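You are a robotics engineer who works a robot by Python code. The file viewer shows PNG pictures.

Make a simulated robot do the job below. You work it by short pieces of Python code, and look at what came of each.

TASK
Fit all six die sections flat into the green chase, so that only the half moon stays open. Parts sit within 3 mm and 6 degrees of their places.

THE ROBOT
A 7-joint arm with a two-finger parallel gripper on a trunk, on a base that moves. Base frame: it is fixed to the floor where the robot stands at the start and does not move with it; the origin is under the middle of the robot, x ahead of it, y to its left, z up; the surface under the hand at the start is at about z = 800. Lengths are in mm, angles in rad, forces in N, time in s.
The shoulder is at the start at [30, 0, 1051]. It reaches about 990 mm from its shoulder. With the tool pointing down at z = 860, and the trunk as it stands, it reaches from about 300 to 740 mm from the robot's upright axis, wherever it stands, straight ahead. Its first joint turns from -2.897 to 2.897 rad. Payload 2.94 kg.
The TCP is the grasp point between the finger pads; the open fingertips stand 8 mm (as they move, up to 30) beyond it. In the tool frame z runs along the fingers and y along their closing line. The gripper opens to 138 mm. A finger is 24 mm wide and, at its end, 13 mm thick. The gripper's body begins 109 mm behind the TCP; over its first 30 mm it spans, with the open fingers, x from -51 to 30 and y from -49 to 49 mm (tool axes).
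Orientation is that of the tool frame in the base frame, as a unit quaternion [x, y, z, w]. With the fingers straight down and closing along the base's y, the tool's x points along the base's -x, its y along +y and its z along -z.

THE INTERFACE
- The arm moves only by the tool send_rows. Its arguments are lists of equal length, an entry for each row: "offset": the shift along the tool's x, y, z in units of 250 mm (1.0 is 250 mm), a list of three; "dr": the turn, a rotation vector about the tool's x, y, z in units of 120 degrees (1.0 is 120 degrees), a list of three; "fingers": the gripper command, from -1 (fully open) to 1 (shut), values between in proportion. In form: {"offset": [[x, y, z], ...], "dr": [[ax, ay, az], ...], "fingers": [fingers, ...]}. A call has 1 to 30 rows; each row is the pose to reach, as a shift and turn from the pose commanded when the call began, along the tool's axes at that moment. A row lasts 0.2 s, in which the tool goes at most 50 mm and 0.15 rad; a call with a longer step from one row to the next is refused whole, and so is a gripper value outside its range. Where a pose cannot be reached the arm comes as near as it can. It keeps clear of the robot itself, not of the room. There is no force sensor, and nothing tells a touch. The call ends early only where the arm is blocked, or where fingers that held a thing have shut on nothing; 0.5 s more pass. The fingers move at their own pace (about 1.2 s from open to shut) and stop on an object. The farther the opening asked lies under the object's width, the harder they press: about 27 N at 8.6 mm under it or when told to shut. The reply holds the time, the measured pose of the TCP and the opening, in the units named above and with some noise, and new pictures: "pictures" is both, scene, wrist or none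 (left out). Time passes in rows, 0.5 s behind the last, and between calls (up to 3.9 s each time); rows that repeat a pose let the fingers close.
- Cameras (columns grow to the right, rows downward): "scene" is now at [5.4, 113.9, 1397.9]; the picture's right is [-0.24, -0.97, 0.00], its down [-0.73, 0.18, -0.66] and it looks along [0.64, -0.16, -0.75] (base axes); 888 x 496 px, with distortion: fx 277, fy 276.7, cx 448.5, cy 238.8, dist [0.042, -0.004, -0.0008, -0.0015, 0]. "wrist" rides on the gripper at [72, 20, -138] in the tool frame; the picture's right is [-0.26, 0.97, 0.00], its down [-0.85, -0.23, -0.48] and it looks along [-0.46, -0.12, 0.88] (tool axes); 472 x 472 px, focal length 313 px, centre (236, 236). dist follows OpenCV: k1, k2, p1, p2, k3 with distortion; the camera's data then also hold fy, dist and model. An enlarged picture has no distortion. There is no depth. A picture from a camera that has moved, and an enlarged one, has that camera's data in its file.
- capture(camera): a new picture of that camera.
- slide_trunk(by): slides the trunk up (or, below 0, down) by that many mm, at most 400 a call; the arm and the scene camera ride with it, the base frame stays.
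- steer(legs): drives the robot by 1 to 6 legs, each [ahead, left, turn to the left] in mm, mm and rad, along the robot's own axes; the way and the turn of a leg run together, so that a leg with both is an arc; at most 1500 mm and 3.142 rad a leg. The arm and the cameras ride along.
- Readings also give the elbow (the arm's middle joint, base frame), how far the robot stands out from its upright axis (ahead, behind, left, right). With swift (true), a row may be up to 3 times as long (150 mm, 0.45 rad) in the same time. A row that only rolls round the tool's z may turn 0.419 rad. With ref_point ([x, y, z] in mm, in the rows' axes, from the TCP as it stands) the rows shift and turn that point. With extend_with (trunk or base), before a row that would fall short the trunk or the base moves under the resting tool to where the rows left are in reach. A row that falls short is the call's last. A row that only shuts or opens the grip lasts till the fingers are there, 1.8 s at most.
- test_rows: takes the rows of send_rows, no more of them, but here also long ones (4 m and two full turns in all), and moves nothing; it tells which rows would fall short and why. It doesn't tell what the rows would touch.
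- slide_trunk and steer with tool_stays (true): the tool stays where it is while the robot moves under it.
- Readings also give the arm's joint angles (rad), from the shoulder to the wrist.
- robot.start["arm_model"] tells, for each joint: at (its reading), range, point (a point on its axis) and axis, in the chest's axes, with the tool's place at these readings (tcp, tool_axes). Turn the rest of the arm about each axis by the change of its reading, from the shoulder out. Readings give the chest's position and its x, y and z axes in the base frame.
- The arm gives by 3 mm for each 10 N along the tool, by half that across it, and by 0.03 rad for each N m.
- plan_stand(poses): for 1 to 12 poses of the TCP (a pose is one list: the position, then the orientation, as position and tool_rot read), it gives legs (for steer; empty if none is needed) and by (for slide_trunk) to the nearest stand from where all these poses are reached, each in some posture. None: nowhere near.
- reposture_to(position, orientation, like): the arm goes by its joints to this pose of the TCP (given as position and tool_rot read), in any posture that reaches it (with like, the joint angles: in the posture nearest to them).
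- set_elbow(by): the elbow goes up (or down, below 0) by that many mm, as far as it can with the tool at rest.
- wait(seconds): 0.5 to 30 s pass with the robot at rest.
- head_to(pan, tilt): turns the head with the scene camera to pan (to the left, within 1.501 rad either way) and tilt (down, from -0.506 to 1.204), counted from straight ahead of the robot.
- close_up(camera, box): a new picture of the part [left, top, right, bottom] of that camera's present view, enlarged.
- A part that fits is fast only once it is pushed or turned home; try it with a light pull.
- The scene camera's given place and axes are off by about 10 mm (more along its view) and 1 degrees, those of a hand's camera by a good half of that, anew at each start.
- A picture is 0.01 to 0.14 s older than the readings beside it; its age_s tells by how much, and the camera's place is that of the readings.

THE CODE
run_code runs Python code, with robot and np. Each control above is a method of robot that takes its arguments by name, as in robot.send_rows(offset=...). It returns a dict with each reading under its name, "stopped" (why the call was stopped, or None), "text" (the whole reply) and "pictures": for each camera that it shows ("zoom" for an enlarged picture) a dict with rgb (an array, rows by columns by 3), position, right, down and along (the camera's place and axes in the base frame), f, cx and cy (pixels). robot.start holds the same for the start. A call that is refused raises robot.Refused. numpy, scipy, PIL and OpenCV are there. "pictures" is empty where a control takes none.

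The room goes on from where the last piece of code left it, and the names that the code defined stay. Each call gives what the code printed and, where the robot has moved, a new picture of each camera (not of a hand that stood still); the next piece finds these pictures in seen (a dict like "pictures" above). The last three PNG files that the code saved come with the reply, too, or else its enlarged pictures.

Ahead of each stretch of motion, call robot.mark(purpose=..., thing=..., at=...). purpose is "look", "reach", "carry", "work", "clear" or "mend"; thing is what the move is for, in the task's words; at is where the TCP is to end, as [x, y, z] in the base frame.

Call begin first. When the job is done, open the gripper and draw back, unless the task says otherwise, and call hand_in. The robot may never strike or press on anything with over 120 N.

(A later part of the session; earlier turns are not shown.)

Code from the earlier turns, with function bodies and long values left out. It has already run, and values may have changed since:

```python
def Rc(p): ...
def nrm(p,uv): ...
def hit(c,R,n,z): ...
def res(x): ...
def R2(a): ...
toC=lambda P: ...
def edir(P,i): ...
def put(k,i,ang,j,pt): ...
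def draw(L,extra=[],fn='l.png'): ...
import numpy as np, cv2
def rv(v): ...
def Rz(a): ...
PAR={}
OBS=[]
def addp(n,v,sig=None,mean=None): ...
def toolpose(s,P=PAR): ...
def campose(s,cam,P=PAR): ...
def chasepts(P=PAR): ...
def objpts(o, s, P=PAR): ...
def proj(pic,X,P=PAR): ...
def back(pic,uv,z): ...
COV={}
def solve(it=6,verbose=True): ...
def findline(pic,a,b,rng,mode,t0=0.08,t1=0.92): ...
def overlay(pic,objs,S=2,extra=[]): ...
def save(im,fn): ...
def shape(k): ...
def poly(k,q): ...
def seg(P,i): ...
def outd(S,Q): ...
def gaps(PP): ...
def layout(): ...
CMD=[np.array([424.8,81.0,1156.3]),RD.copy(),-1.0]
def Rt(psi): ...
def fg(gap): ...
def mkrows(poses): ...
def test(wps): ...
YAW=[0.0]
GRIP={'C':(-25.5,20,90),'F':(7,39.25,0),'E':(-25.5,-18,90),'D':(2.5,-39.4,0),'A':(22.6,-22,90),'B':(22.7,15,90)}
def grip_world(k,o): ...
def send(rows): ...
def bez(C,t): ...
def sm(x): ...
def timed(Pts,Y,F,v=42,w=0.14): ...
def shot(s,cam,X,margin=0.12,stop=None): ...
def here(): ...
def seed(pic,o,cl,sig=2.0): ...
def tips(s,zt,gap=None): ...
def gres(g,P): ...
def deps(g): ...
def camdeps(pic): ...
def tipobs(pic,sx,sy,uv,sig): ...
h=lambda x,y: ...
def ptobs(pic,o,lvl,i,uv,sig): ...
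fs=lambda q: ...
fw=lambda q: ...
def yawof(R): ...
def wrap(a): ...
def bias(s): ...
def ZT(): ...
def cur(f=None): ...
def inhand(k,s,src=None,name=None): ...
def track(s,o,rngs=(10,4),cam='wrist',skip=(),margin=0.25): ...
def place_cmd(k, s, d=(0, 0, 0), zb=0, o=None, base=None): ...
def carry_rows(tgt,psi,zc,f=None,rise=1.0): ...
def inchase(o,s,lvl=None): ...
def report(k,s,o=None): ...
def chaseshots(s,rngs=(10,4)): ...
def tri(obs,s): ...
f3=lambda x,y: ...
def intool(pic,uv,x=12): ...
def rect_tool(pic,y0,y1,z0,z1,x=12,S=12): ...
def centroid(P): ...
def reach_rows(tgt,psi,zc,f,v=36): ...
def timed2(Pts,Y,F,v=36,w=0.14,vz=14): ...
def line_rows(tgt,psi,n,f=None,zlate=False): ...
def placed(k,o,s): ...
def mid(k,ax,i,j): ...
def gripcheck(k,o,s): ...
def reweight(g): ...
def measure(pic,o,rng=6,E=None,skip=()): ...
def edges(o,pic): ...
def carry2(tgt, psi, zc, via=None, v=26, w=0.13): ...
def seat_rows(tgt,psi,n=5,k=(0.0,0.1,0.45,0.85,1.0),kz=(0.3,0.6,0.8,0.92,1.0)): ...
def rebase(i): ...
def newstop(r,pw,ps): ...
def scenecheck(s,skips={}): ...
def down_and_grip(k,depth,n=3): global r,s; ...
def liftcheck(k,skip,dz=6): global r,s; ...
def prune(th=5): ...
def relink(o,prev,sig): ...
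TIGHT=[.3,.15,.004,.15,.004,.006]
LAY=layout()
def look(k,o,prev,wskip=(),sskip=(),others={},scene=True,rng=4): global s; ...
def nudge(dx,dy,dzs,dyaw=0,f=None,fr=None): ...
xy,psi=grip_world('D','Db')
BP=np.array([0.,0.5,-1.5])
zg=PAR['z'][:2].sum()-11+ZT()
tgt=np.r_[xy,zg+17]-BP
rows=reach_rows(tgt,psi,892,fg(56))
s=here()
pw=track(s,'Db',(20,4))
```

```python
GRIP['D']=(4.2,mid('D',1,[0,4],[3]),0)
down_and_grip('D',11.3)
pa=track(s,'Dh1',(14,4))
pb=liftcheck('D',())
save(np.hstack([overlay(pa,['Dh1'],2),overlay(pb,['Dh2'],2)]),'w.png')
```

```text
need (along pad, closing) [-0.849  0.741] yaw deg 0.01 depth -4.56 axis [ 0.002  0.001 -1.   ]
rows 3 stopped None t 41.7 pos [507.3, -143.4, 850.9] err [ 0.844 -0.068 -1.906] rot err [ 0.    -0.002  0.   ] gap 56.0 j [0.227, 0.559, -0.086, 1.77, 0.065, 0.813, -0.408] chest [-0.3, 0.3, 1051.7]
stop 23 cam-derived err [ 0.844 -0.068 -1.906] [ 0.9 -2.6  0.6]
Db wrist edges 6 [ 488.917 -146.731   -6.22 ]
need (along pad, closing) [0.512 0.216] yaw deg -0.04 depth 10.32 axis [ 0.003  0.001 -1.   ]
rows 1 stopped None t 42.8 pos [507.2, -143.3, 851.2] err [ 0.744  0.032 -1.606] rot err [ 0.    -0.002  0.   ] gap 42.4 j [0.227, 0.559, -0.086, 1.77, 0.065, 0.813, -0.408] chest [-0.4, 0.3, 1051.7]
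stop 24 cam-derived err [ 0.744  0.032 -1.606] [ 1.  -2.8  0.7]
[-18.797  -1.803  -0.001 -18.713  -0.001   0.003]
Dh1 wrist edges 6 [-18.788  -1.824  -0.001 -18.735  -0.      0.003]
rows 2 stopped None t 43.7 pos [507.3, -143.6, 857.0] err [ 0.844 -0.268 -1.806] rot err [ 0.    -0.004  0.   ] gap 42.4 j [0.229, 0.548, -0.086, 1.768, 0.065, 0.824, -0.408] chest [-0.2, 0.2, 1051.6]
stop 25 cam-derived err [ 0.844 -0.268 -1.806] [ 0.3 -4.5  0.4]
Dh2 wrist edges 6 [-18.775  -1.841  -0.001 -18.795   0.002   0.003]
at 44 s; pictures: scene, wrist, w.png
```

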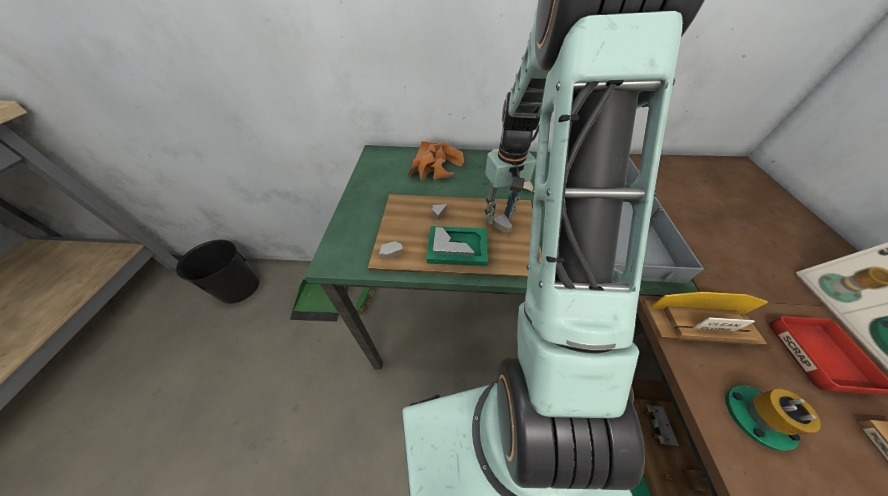

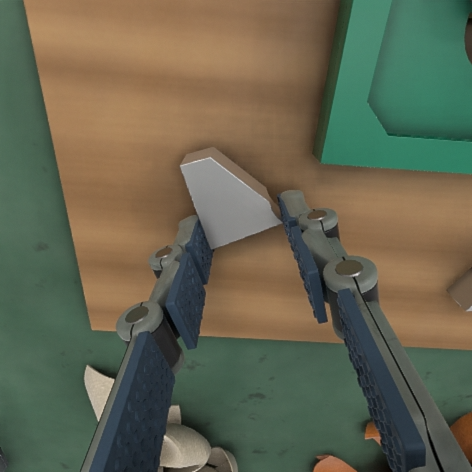

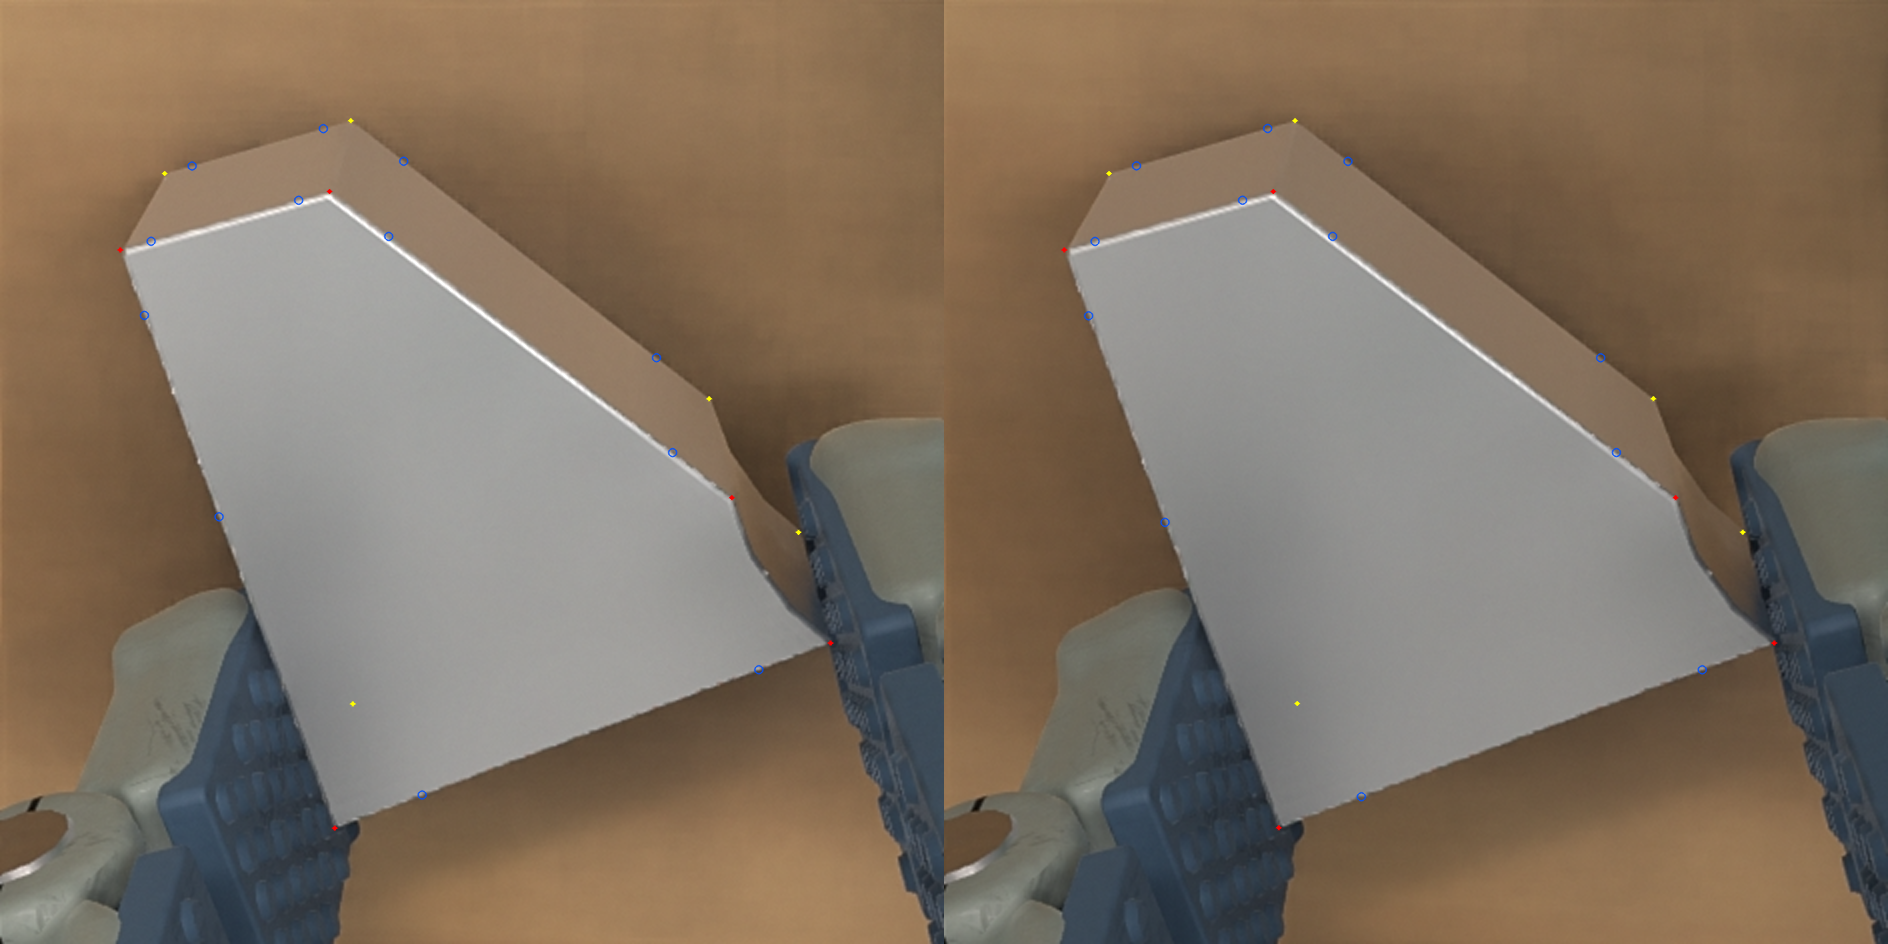

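```python
relink('Dh2','Dh1',TIGHT); solve()
tgt,psi=place_cmd('D',s,(11,4,0),5,'Dh2'); psi=YAW[0]+wrap(psi-YAW[0]); print(tgt,np.degrees(psi))
rows=carry2(tgt,psi,885,v=24); print(np.array(rows)[:,:4].round(2))
robot.mark(purpose='carry',thing='die section',at=tgt.tolist())
r=send(rows)
if not r['stopped']: _=look('D','Dh3','Dh2',others={'Cp':(2,4),'Ep':(1,),'Fp':(3,)})
```

```text
n 1228 med 0.24 out 12
[451.561 -48.456 869.649] -15.91431029343451
[[ 506.46 -143.33  864.53    0.06]
 [ 506.46 -143.33  875.99    0.06]
 [ 500.28 -132.67  884.3     0.02]
 [ 488.87 -112.93  885.     -0.05]
 [ 477.4   -93.11  885.     -0.13]
 [ 465.92  -73.28  885.     -0.21]
 [ 454.98  -54.37  882.49   -0.28]
 [ 451.66  -48.63  874.23   -0.28]
 [ 451.56  -48.46  869.65   -0.28]]
rows 9 stopped None t 46.0 pos [451.9, -47.5, 869.7] err [0.339 0.956 0.051] rot err [ 0.004 -0.001  0.003] gap 42.4 j [0.0, 0.372, -0.133, 2.023, 0.077, 0.75, 0.093] chest [-0.3, 0.3, 1051.7]
stop 26 cam-derived err [0.339 0.956 0.051] [ 3.4 -0.   3.4]
edges 6 4 resid [array([ 0.6,  0.7, -0.7, -0.2, -0.3, -0.5, -0.1, -0.2, -0.2, -0.3, -0.2, -0.2]), array([-0.7, -1.2, -0.2,  0.3,  0.1, -0. , -0.6, -1.1])] pruned 2
n 1310 med 0.25 out 9
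[-18.694  -1.866  -0.001 -18.875   0.001   0.002] [-18.71   -1.883  -0.001 -18.925   0.002  -0.   ] n [ 0.579 -0.463 -0.326  0.001 -0.001 -0.001]
{'D-wall0': [11.52, 11.5], 'D-wall4': [5.36, 5.22], 'ED': [4.31, 4.24]} bottom over floor [6.2 6.3 6.5 6.5 6.2]
at 46 s; pictures: scene, wrist, w.png, s.png
```

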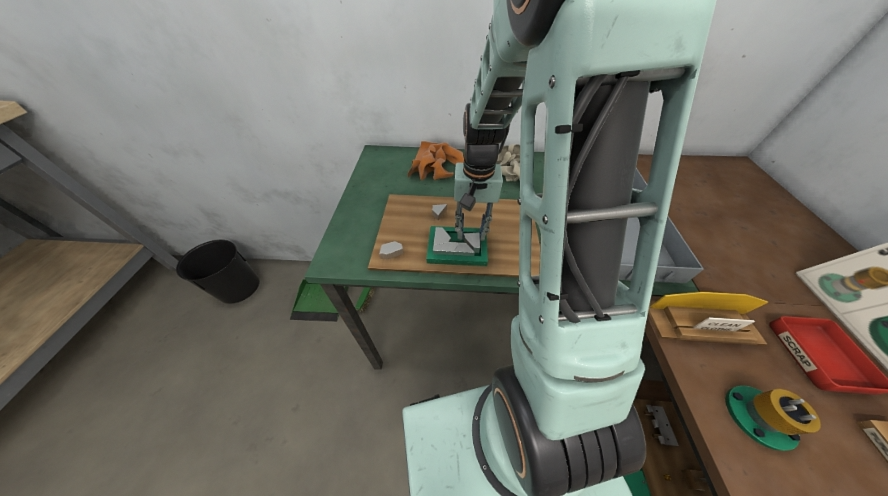

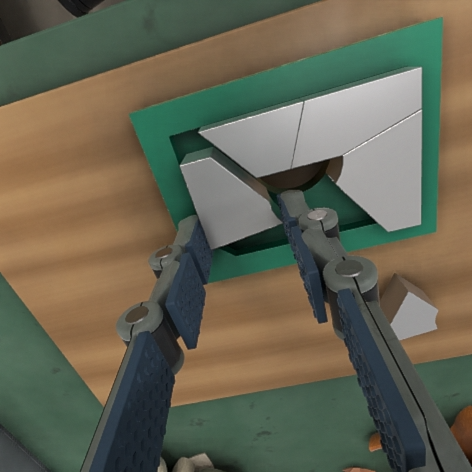

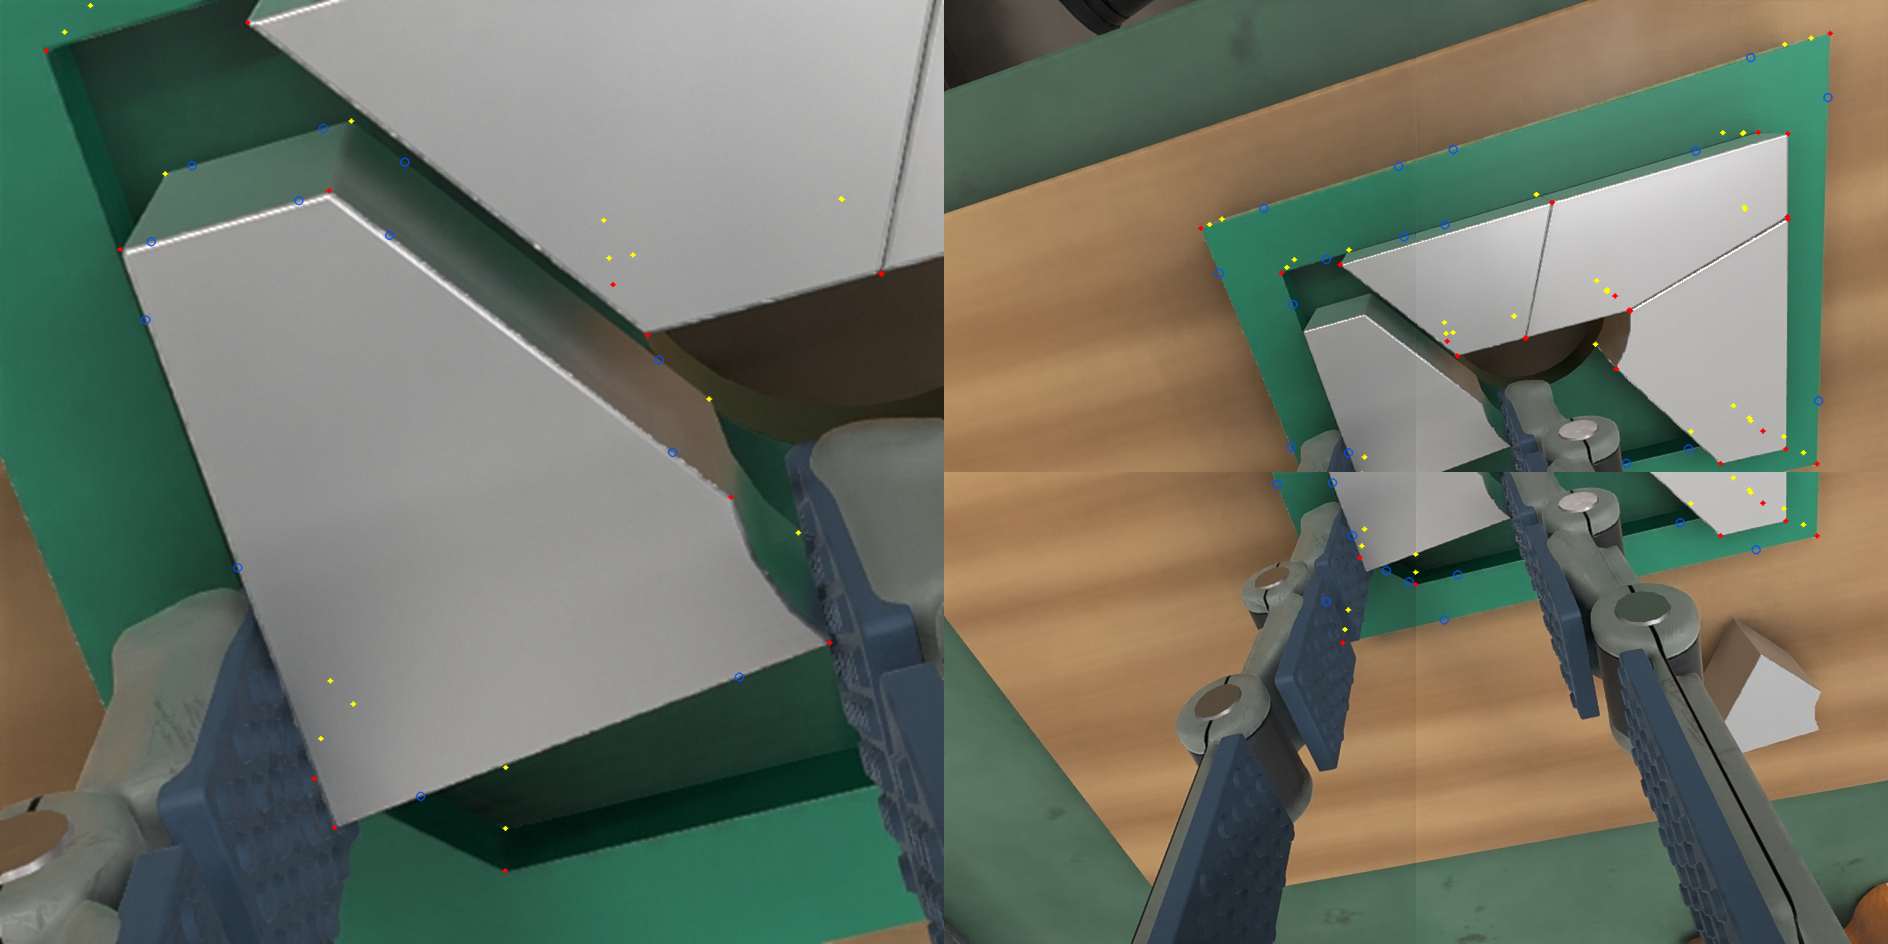

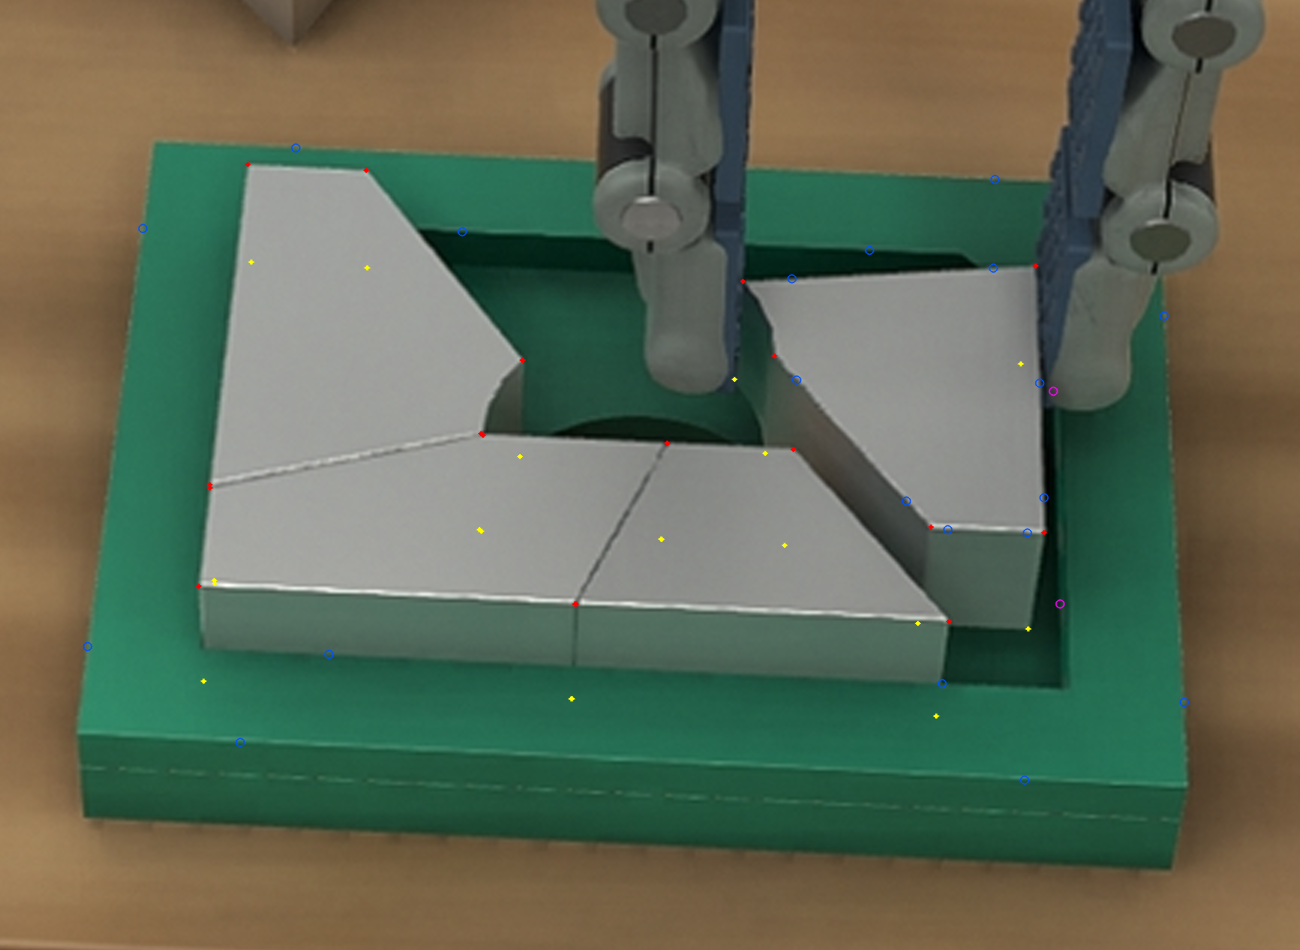

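```python
tgt,psi=place_cmd('D',s,(-0.7,-0.3,0),0.1,'Dh3'); print(tgt,np.degrees(psi))
robot.mark(purpose='carry',thing='die section',at=tgt.tolist())
r=send(seat_rows(tgt,psi,k=(0.25,0.55,0.82,0.96,1.0),kz=(0.3,0.55,0.7,0.82,1.0)))
_=look('D','Dh4','Dh3',wskip=(1,),sskip=(1,),others={'Cp':(2,4),'Ep':(1,3),'Fp':(3,)})
```

```text
[439.035 -50.214 863.405] -16.070515554592568
rows 5 stopped None t 47.1 pos [441.9, -51.0, 864.3] err [ 2.865 -0.786  0.895] rot err [ 0.001 -0.006  0.003] gap 42.4 j [0.003, 0.358, -0.136, 2.068, 0.075, 0.714, 0.091] chest [-0.3, 0.5, 1051.7]
stop 27 cam-derived err [ 2.865 -0.786  0.895] [ 0.8 -5.1  1.8]
edges 4 3 resid [array([ 0.9,  0.9, -0.6, -0.9, -0.1, -0. , -1.5, -2.1]), array([-1. , -1.1, -0.1, -0.6, -0. , -0.1])] pruned 4
n 1380 med 0.26 out 7
[-18.731  -1.891  -0.001 -18.931   0.002   0.001] [-18.784  -1.904  -0.002 -18.911   0.003   0.005] n [-0.452  0.877 -0.577  0.001 -0.    -0.   ]
{'D-wall0': [1.37, 1.44], 'D-wall4': [0.23, 0.36], 'ED': [2.27, 2.41]} bottom over floor [0.4 0.5 0.7 0.7 0.4]
at 47 s; pictures: scene, wrist, w.png, s.png
```

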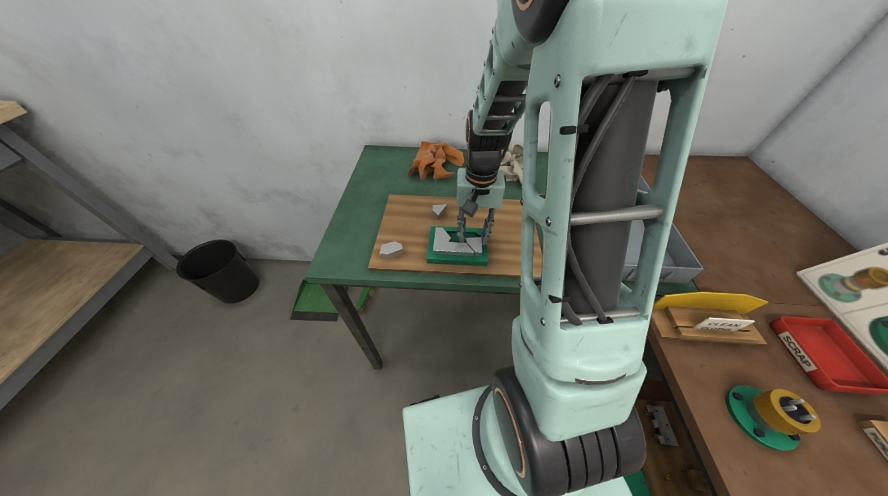

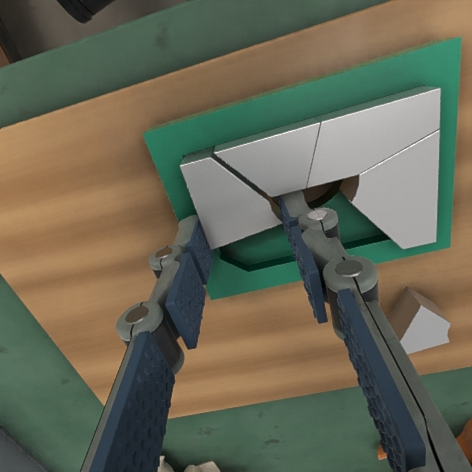

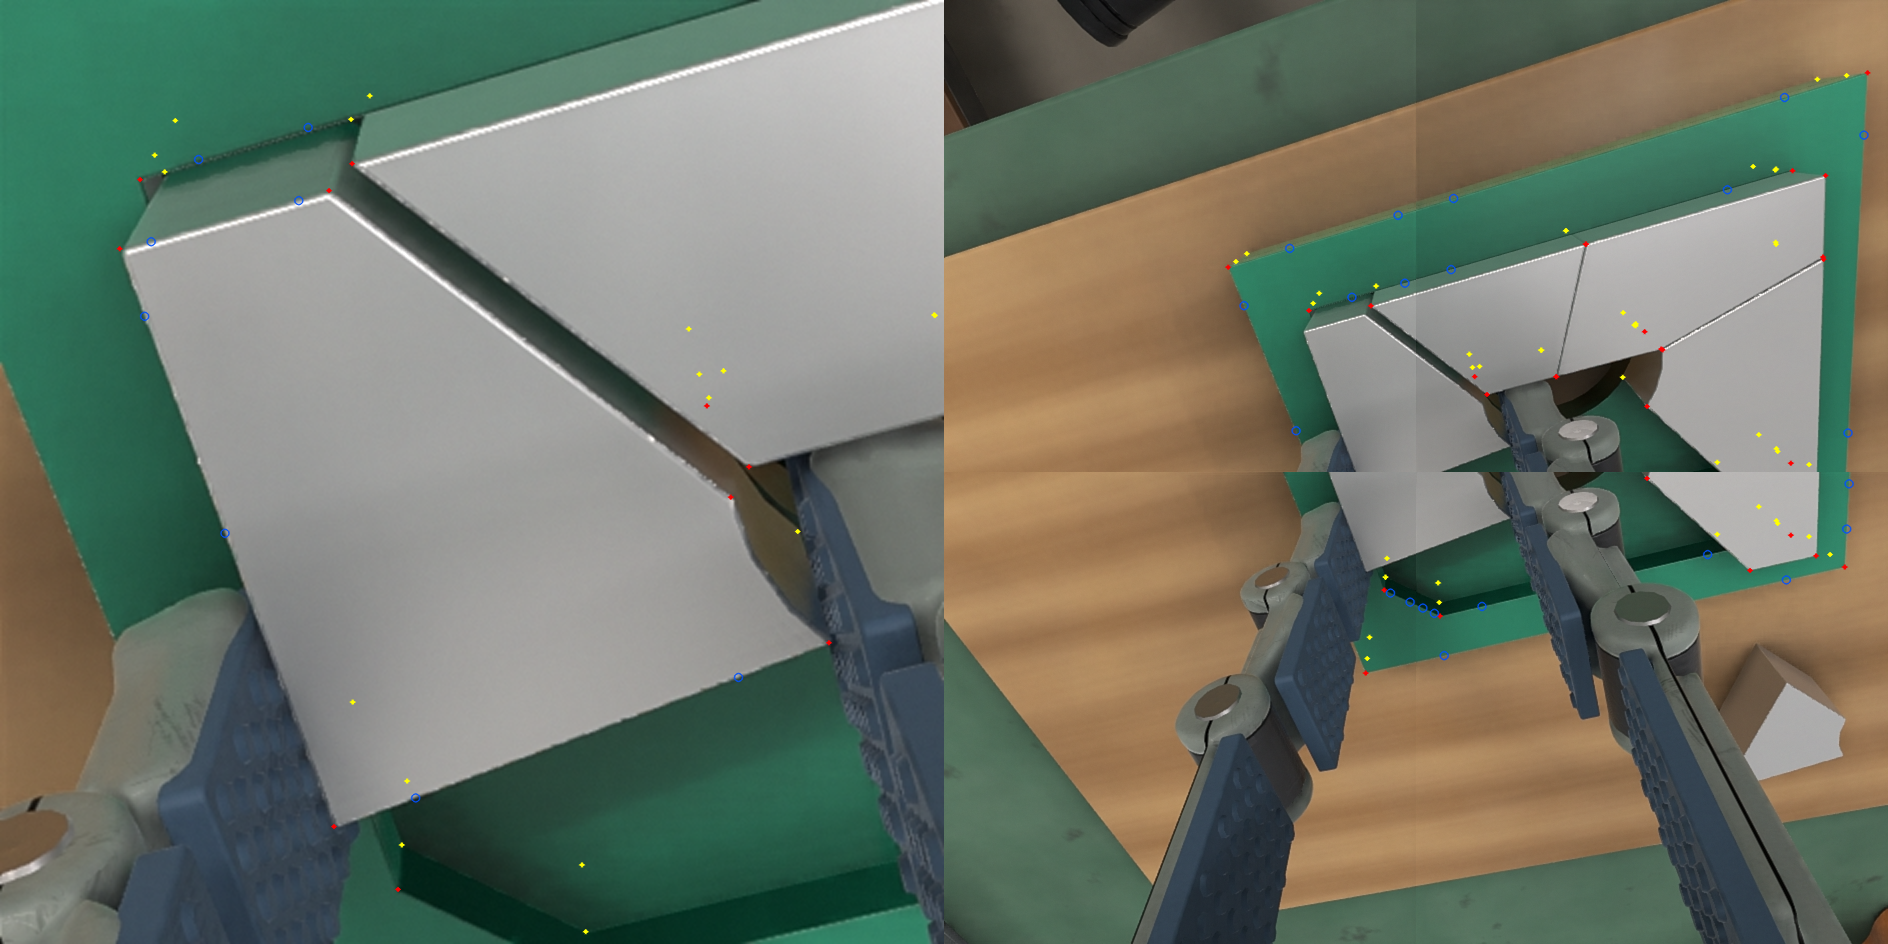

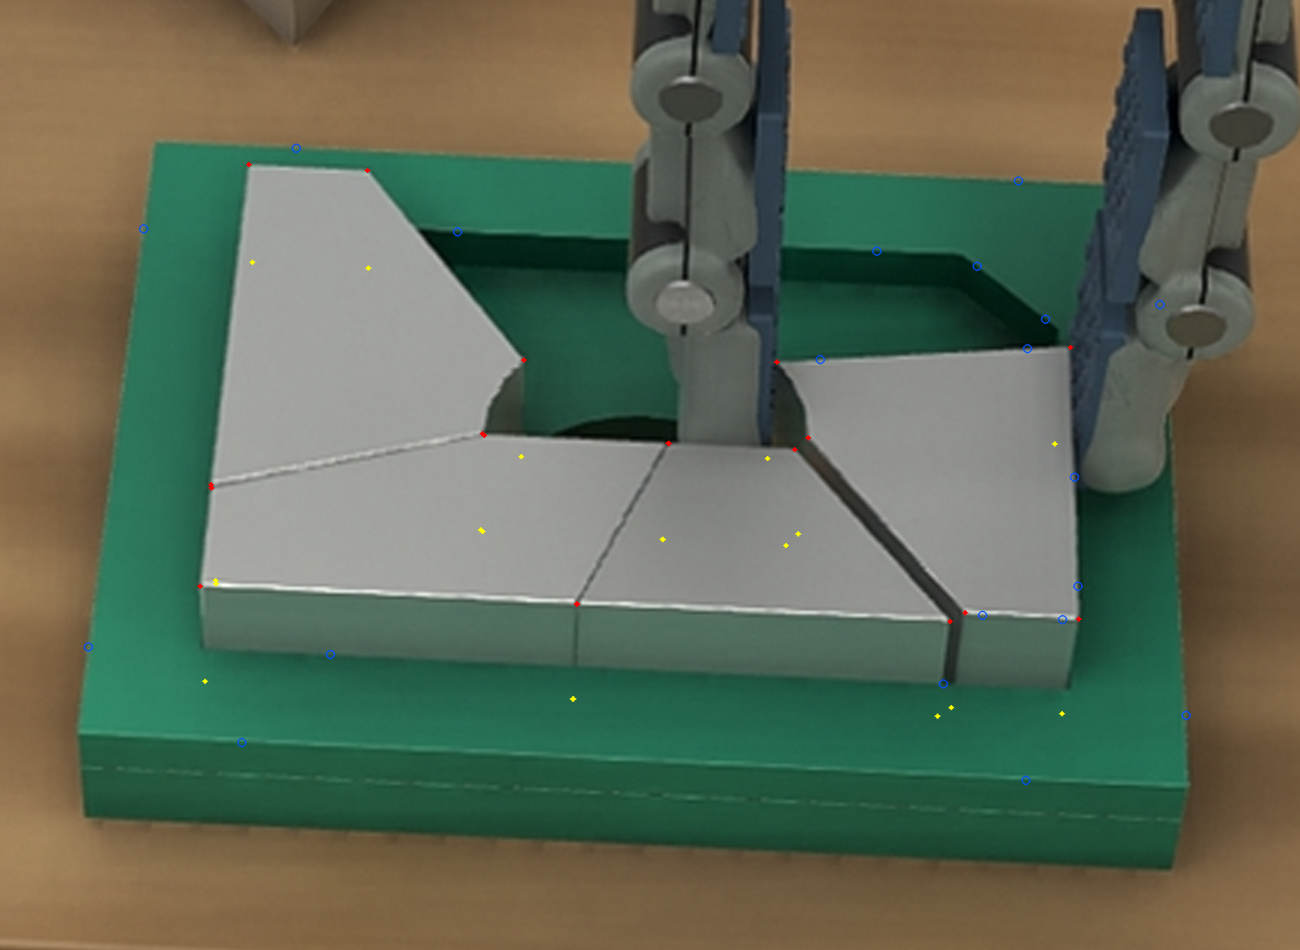

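```python
rows=nudge(-1.0,0.3,[0.9,0.9,0.0],0,fr=[0.6,1,1])
robot.mark(purpose='work',thing='die section',at=list(rows[-1][:3]))
r=send(rows)
_=look('D','Dh5','Dh4',wskip=(1,),sskip=(1,),others={'Cp':(2,4),'Ep':(1,3),'Fp':(3,)})
```

```text
rows 3 stopped None t 47.9 pos [440.8, -48.4, 862.6] err [ 2.644  1.251 -0.805] rot err [ 0.001 -0.006  0.003] gap 42.4 j [0.003, 0.356, -0.136, 2.073, 0.075, 0.714, 0.091] chest [-0.4, 0.5, 1051.7]
stop 28 cam-derived err [ 2.644  1.251 -0.805] [ 1.5 -5.5  2.9]
edges 4 3 resid [array([-0.1, -0. ,  0.4,  0.6, -0.1, -0. ,  0.8,  1.5]), array([-0.1, -0.4,  0.4,  0.1,  0.1, -0. ])] pruned 3
n 1452 med 0.26 out 7
[-18.664  -1.972  -0.001 -19.064   0.003   0.   ] [-18.499  -2.011   0.    -19.16    0.003  -0.007] n [-0.409 -1.247  0.971  0.    -0.    -0.001]
{'D-wall0': [0.7, 0.73], 'D-wall4': [0.24, 0.21], 'ED': [1.97, 1.98]} bottom over floor [-0.2 -0.1  0.3  0.5  0.4]
at 48 s; pictures: scene, wrist, w.png, s.png
```

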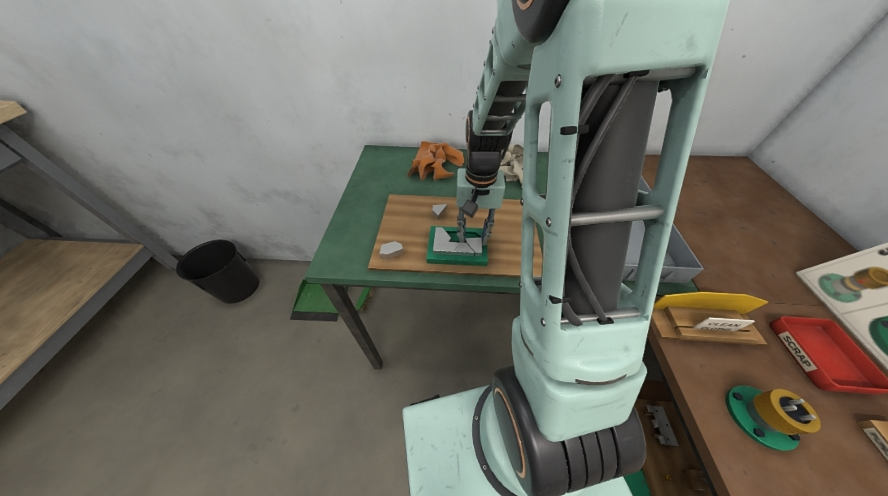

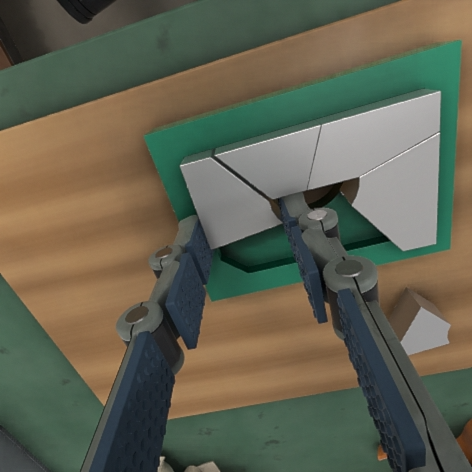

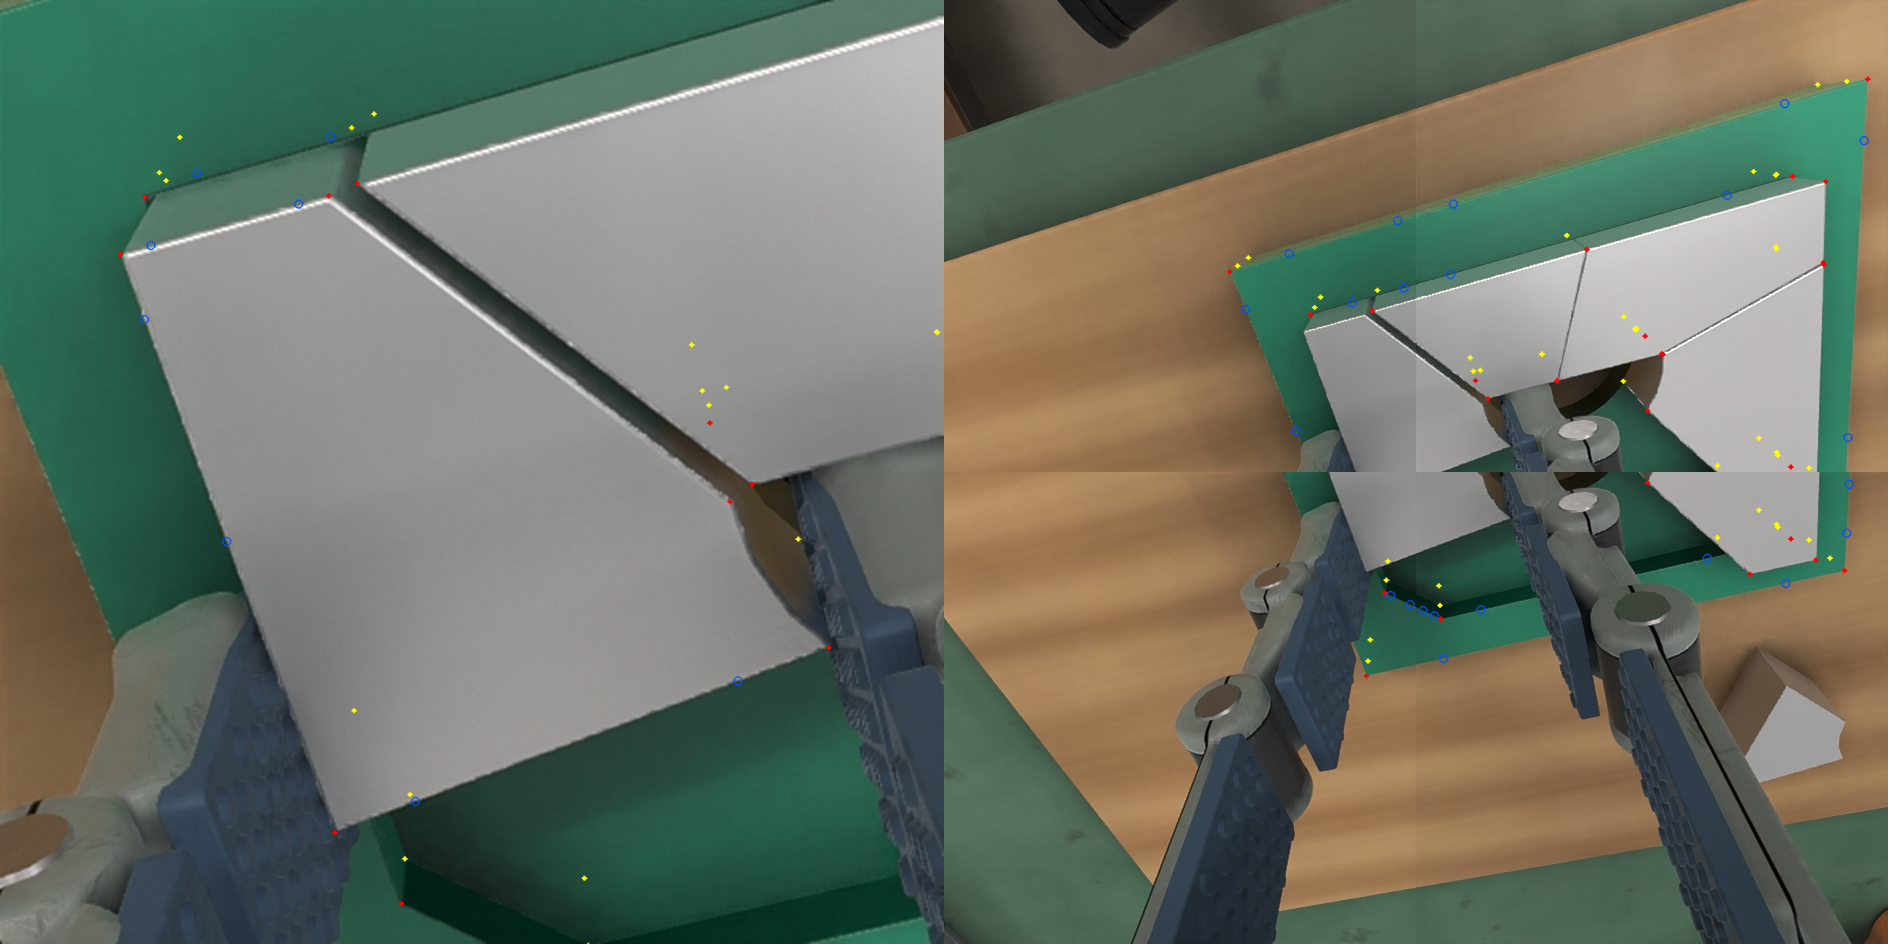

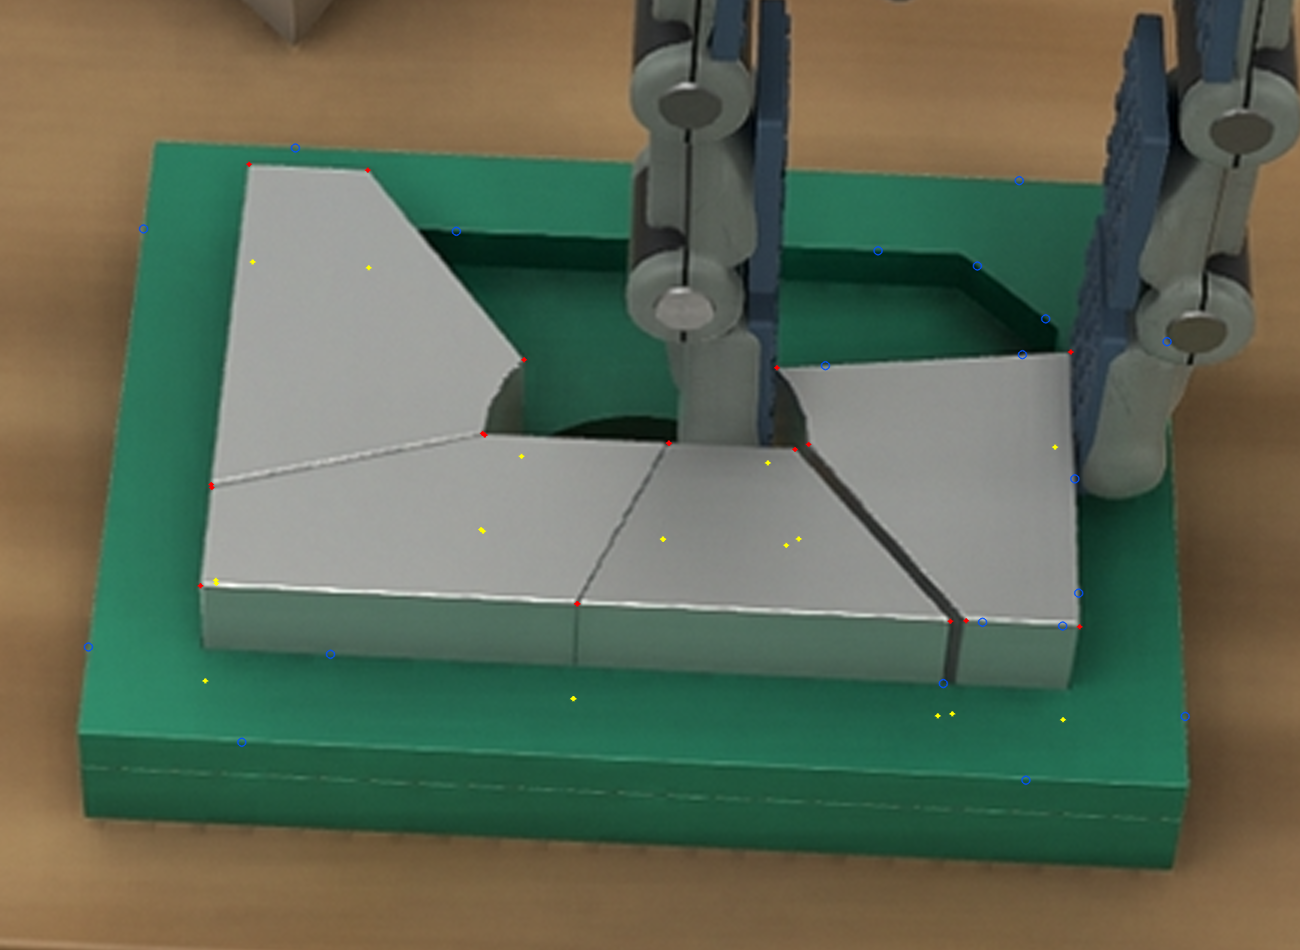

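```python
placed('D','Dh5',s)
GRIP['A']=(mid('A',0,[3,4],[1]),-22,-90); print(poly('A',LAY['A']).round(1).tolist())
xy,psi=grip_world('A','Ab'); BP=np.array([0.5,0,-1.5])
zg=PAR['z'][:2].sum()+ZT(); tgt=np.r_[xy,zg+7]-BP; print(tgt,np.degrees(psi))
robot.mark(purpose='clear',thing='die section',at=CMD[0].tolist())
r=send(nudge(2.2,0,[0,0],0,f=fg(54),fr=[0.7,1]))
rows=reach_rows(tgt,psi,892,fg(50))
robot.mark(purpose='reach',thing='die section',at=tgt.tolist())
r=send(rows); s=here()
pw=track(s,'Ab',(20,4))
ps=scenecheck(s,{'C':(4,2),'E':(1,3),'F':(3,),'D':(1,)})
gripcheck('A','Ab',s)
save(overlay(pw,['Ab'],2,tips(s,ZT())),'w.png')
```

```text
[[10.3, -59.6], [4.5, -16.8], [12.5, -0.7], [39.6, -12.3], [39.6, -45.8], [25.8, -59.7]]
[465.77  168.031 869.601] -83.80972089196722
rows 2 stopped None t 48.9 pos [441.4, -50.8, 861.3] err [ 1.129 -0.544 -2.105] rot err [ 0.001 -0.004  0.003] gap 53.5 j [0.005, 0.361, -0.136, 2.07, 0.075, 0.71, 0.089] chest [-0.4, 0.3, 1051.6]
rows 13 stopped None t 51.9 pos [466.7, 167.2, 868.6] err [ 0.93  -0.831 -1.001] rot err [-0.003  0.003  0.005] gap 49.6 j [-0.572, 0.476, -0.253, 1.871, 0.155, 0.815, 1.698] chest [-0.5, 0.3, 1051.7]
stop 29 cam-derived err [ 0.93  -0.831 -1.001] [-3.  2.  4.]
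Ab wrist edges 6 [467.674 157.626   0.107]
n 1476 med 0.26 out 11
{'C-wall0': [0.17, 0.17], 'C-wall1': [0.21, 0.24], 'FC': [0.58, 0.38], 'CE': [0.08, 0.08]} bottom over floor [-0. -0. -0. -0. -0.]
{'E-wall0': [0.23, 0.17], 'CE': [0.08, 0.08], 'ED': [1.97, 1.95]} bottom over floor [-0. -0. -0. -0.]
{'F-wall1': [0.11, 0.34], 'F-wall2': [1.1, 1.19], 'FC': [0.58, 0.38]} bottom over floor [-0. -0. -0. -0. -0.]
{'D-wall0': [0.65, 0.66], 'D-wall4': [0.23, 0.15], 'ED': [1.97, 1.95]} bottom over floor [-0. -0. -0. -0. -0.]
need (along pad, closing) [-0.86   0.757] yaw deg -0.28 depth -7.1 axis [-0.002 -0.003 -1.   ]
at 52 s; pictures: scene, wrist, s.png, w.png
```

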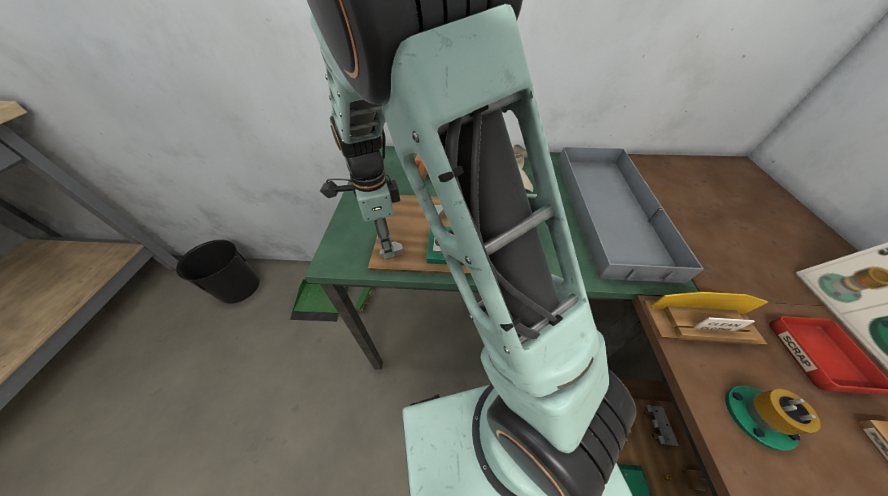

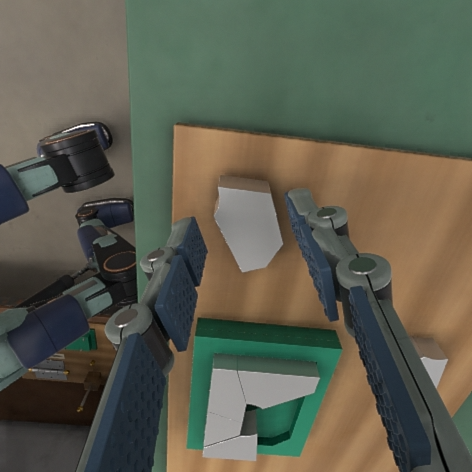

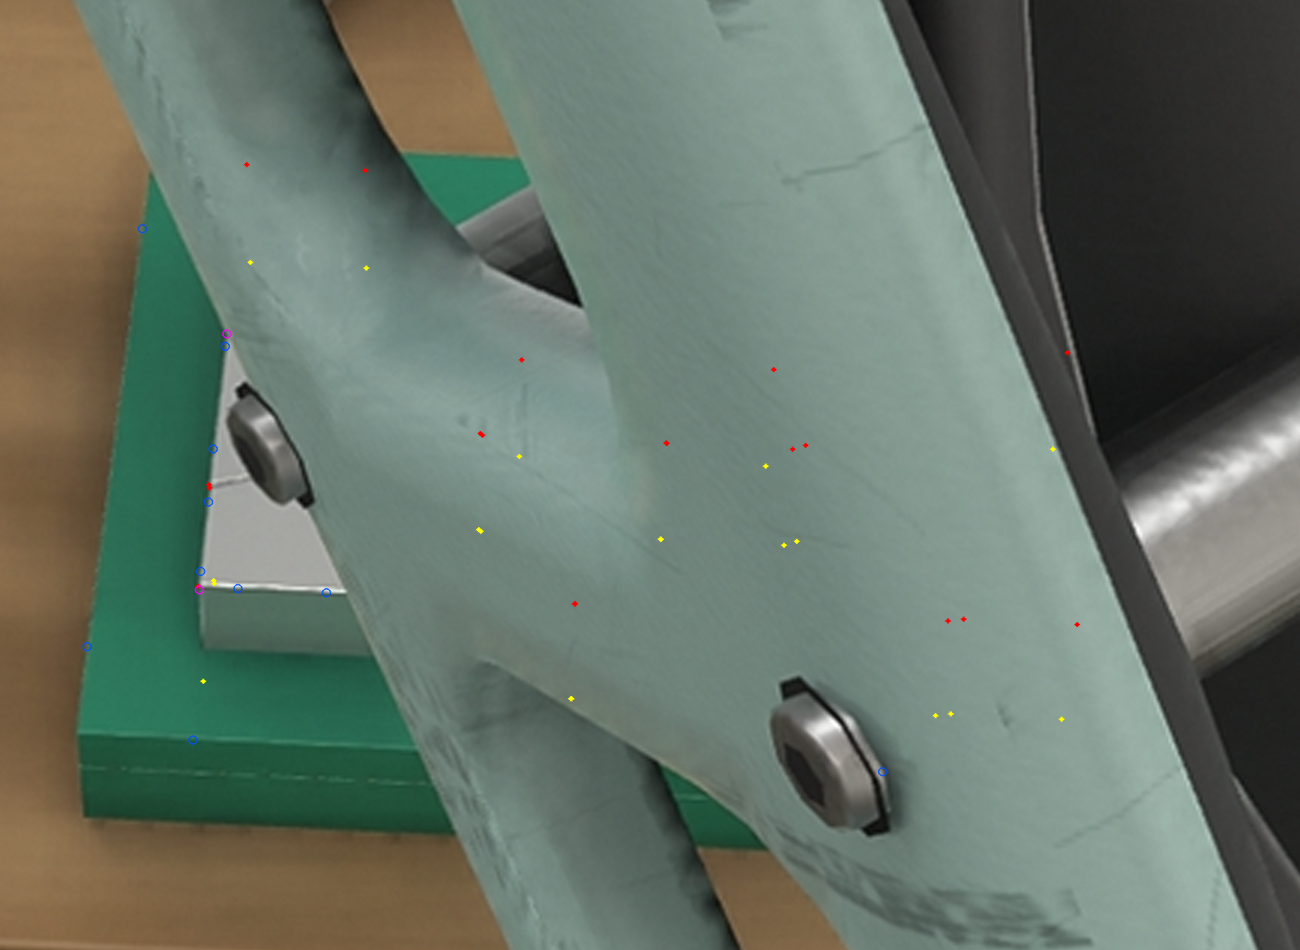

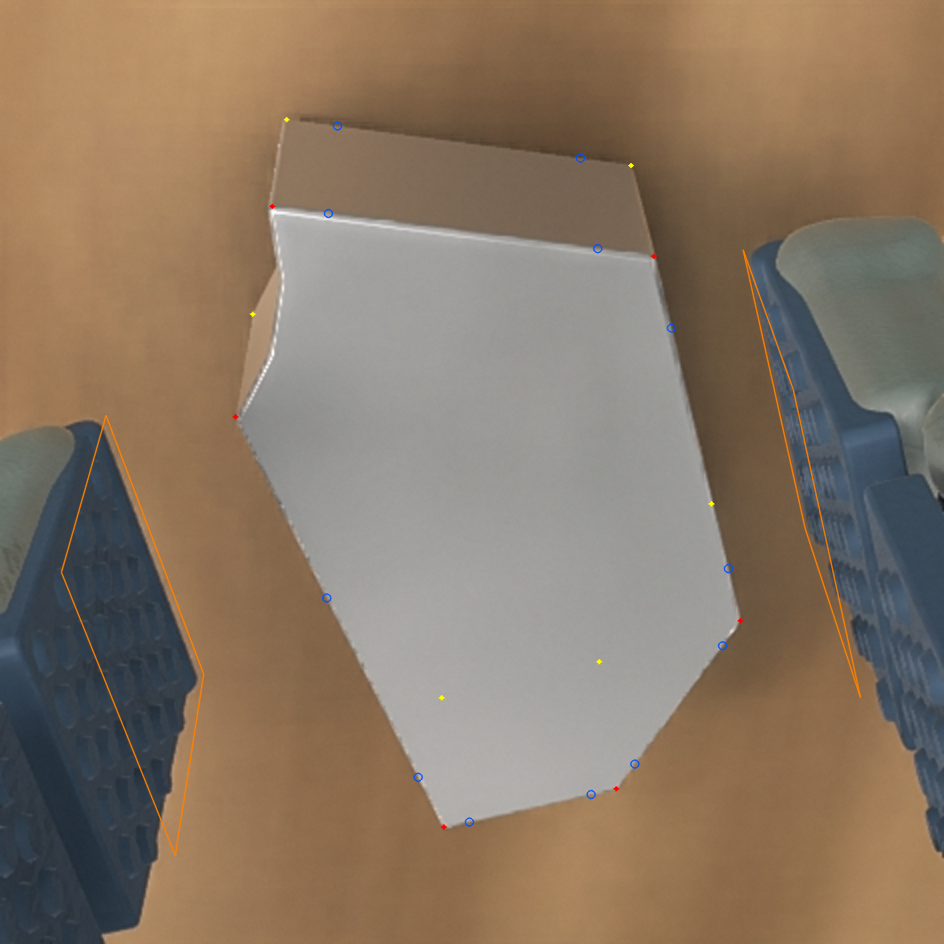

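```python
OBS[:]=[g for g in OBS if g['pic'] is not ps]
ptobs(pw,'Ab',0,1,h(238,418),1.2); ptobs(pw,'Ab',0,2,h(270,207),1.2)
pc=shot(s,'wrist',objpts('CH',s),0.05); measure(pc,'CH',2.5,skip=(0,1,4))
solve(); prune(); solve()
print([gres(g,PAR).round(1) for g in OBS if g['obj']=='tip']); print(PAR['zt1'],COV['zt1'],PAR['fw'],PAR['mw'],PAR['z'])
ims=[]
for si,sy in ((19,0),(19,1),(26,0),(26,1)):
    p=[g['pic'] for g in OBS if g.get('stop')==si and g['cam']=='scene'][0]
    T=tips(si,ZT()); u=proj(p,T[sy][1]); im=overlay(p,[],10,[T[sy]]); x,y=(u*10).astype(int)
    ims.append(im[y-300:y+150,x-225:x+225])
save(np.hstack(ims),'f.png'); save(overlay(pc,['Cp','Dp','Ep','Fp'],2),'c.png')
```

```text
n 1480 med 0.26 out 9
n 1480 med 0.26 out 9
[array([ 0.6, -0.1]), array([0.7, 0.1]), array([-0.6,  0.1]), array([-0.7, -0.6]), array([ 0.3, -1.4]), array([-0.6, -0.8]), array([0.9, 0.7]), array([-0.7, -0.7]), array([-0. ,  0.1]), array([ 0.9, -0.4]), array([ 0.1, -0.5])]
[28.51] [0.442] [12.218  0.278] [ 3.724 -2.119  8.553  0.005  0.001  0.01 ] [810.745  21.466  11.961   7.616]
at 52 s; pictures: f.png, c.png
```

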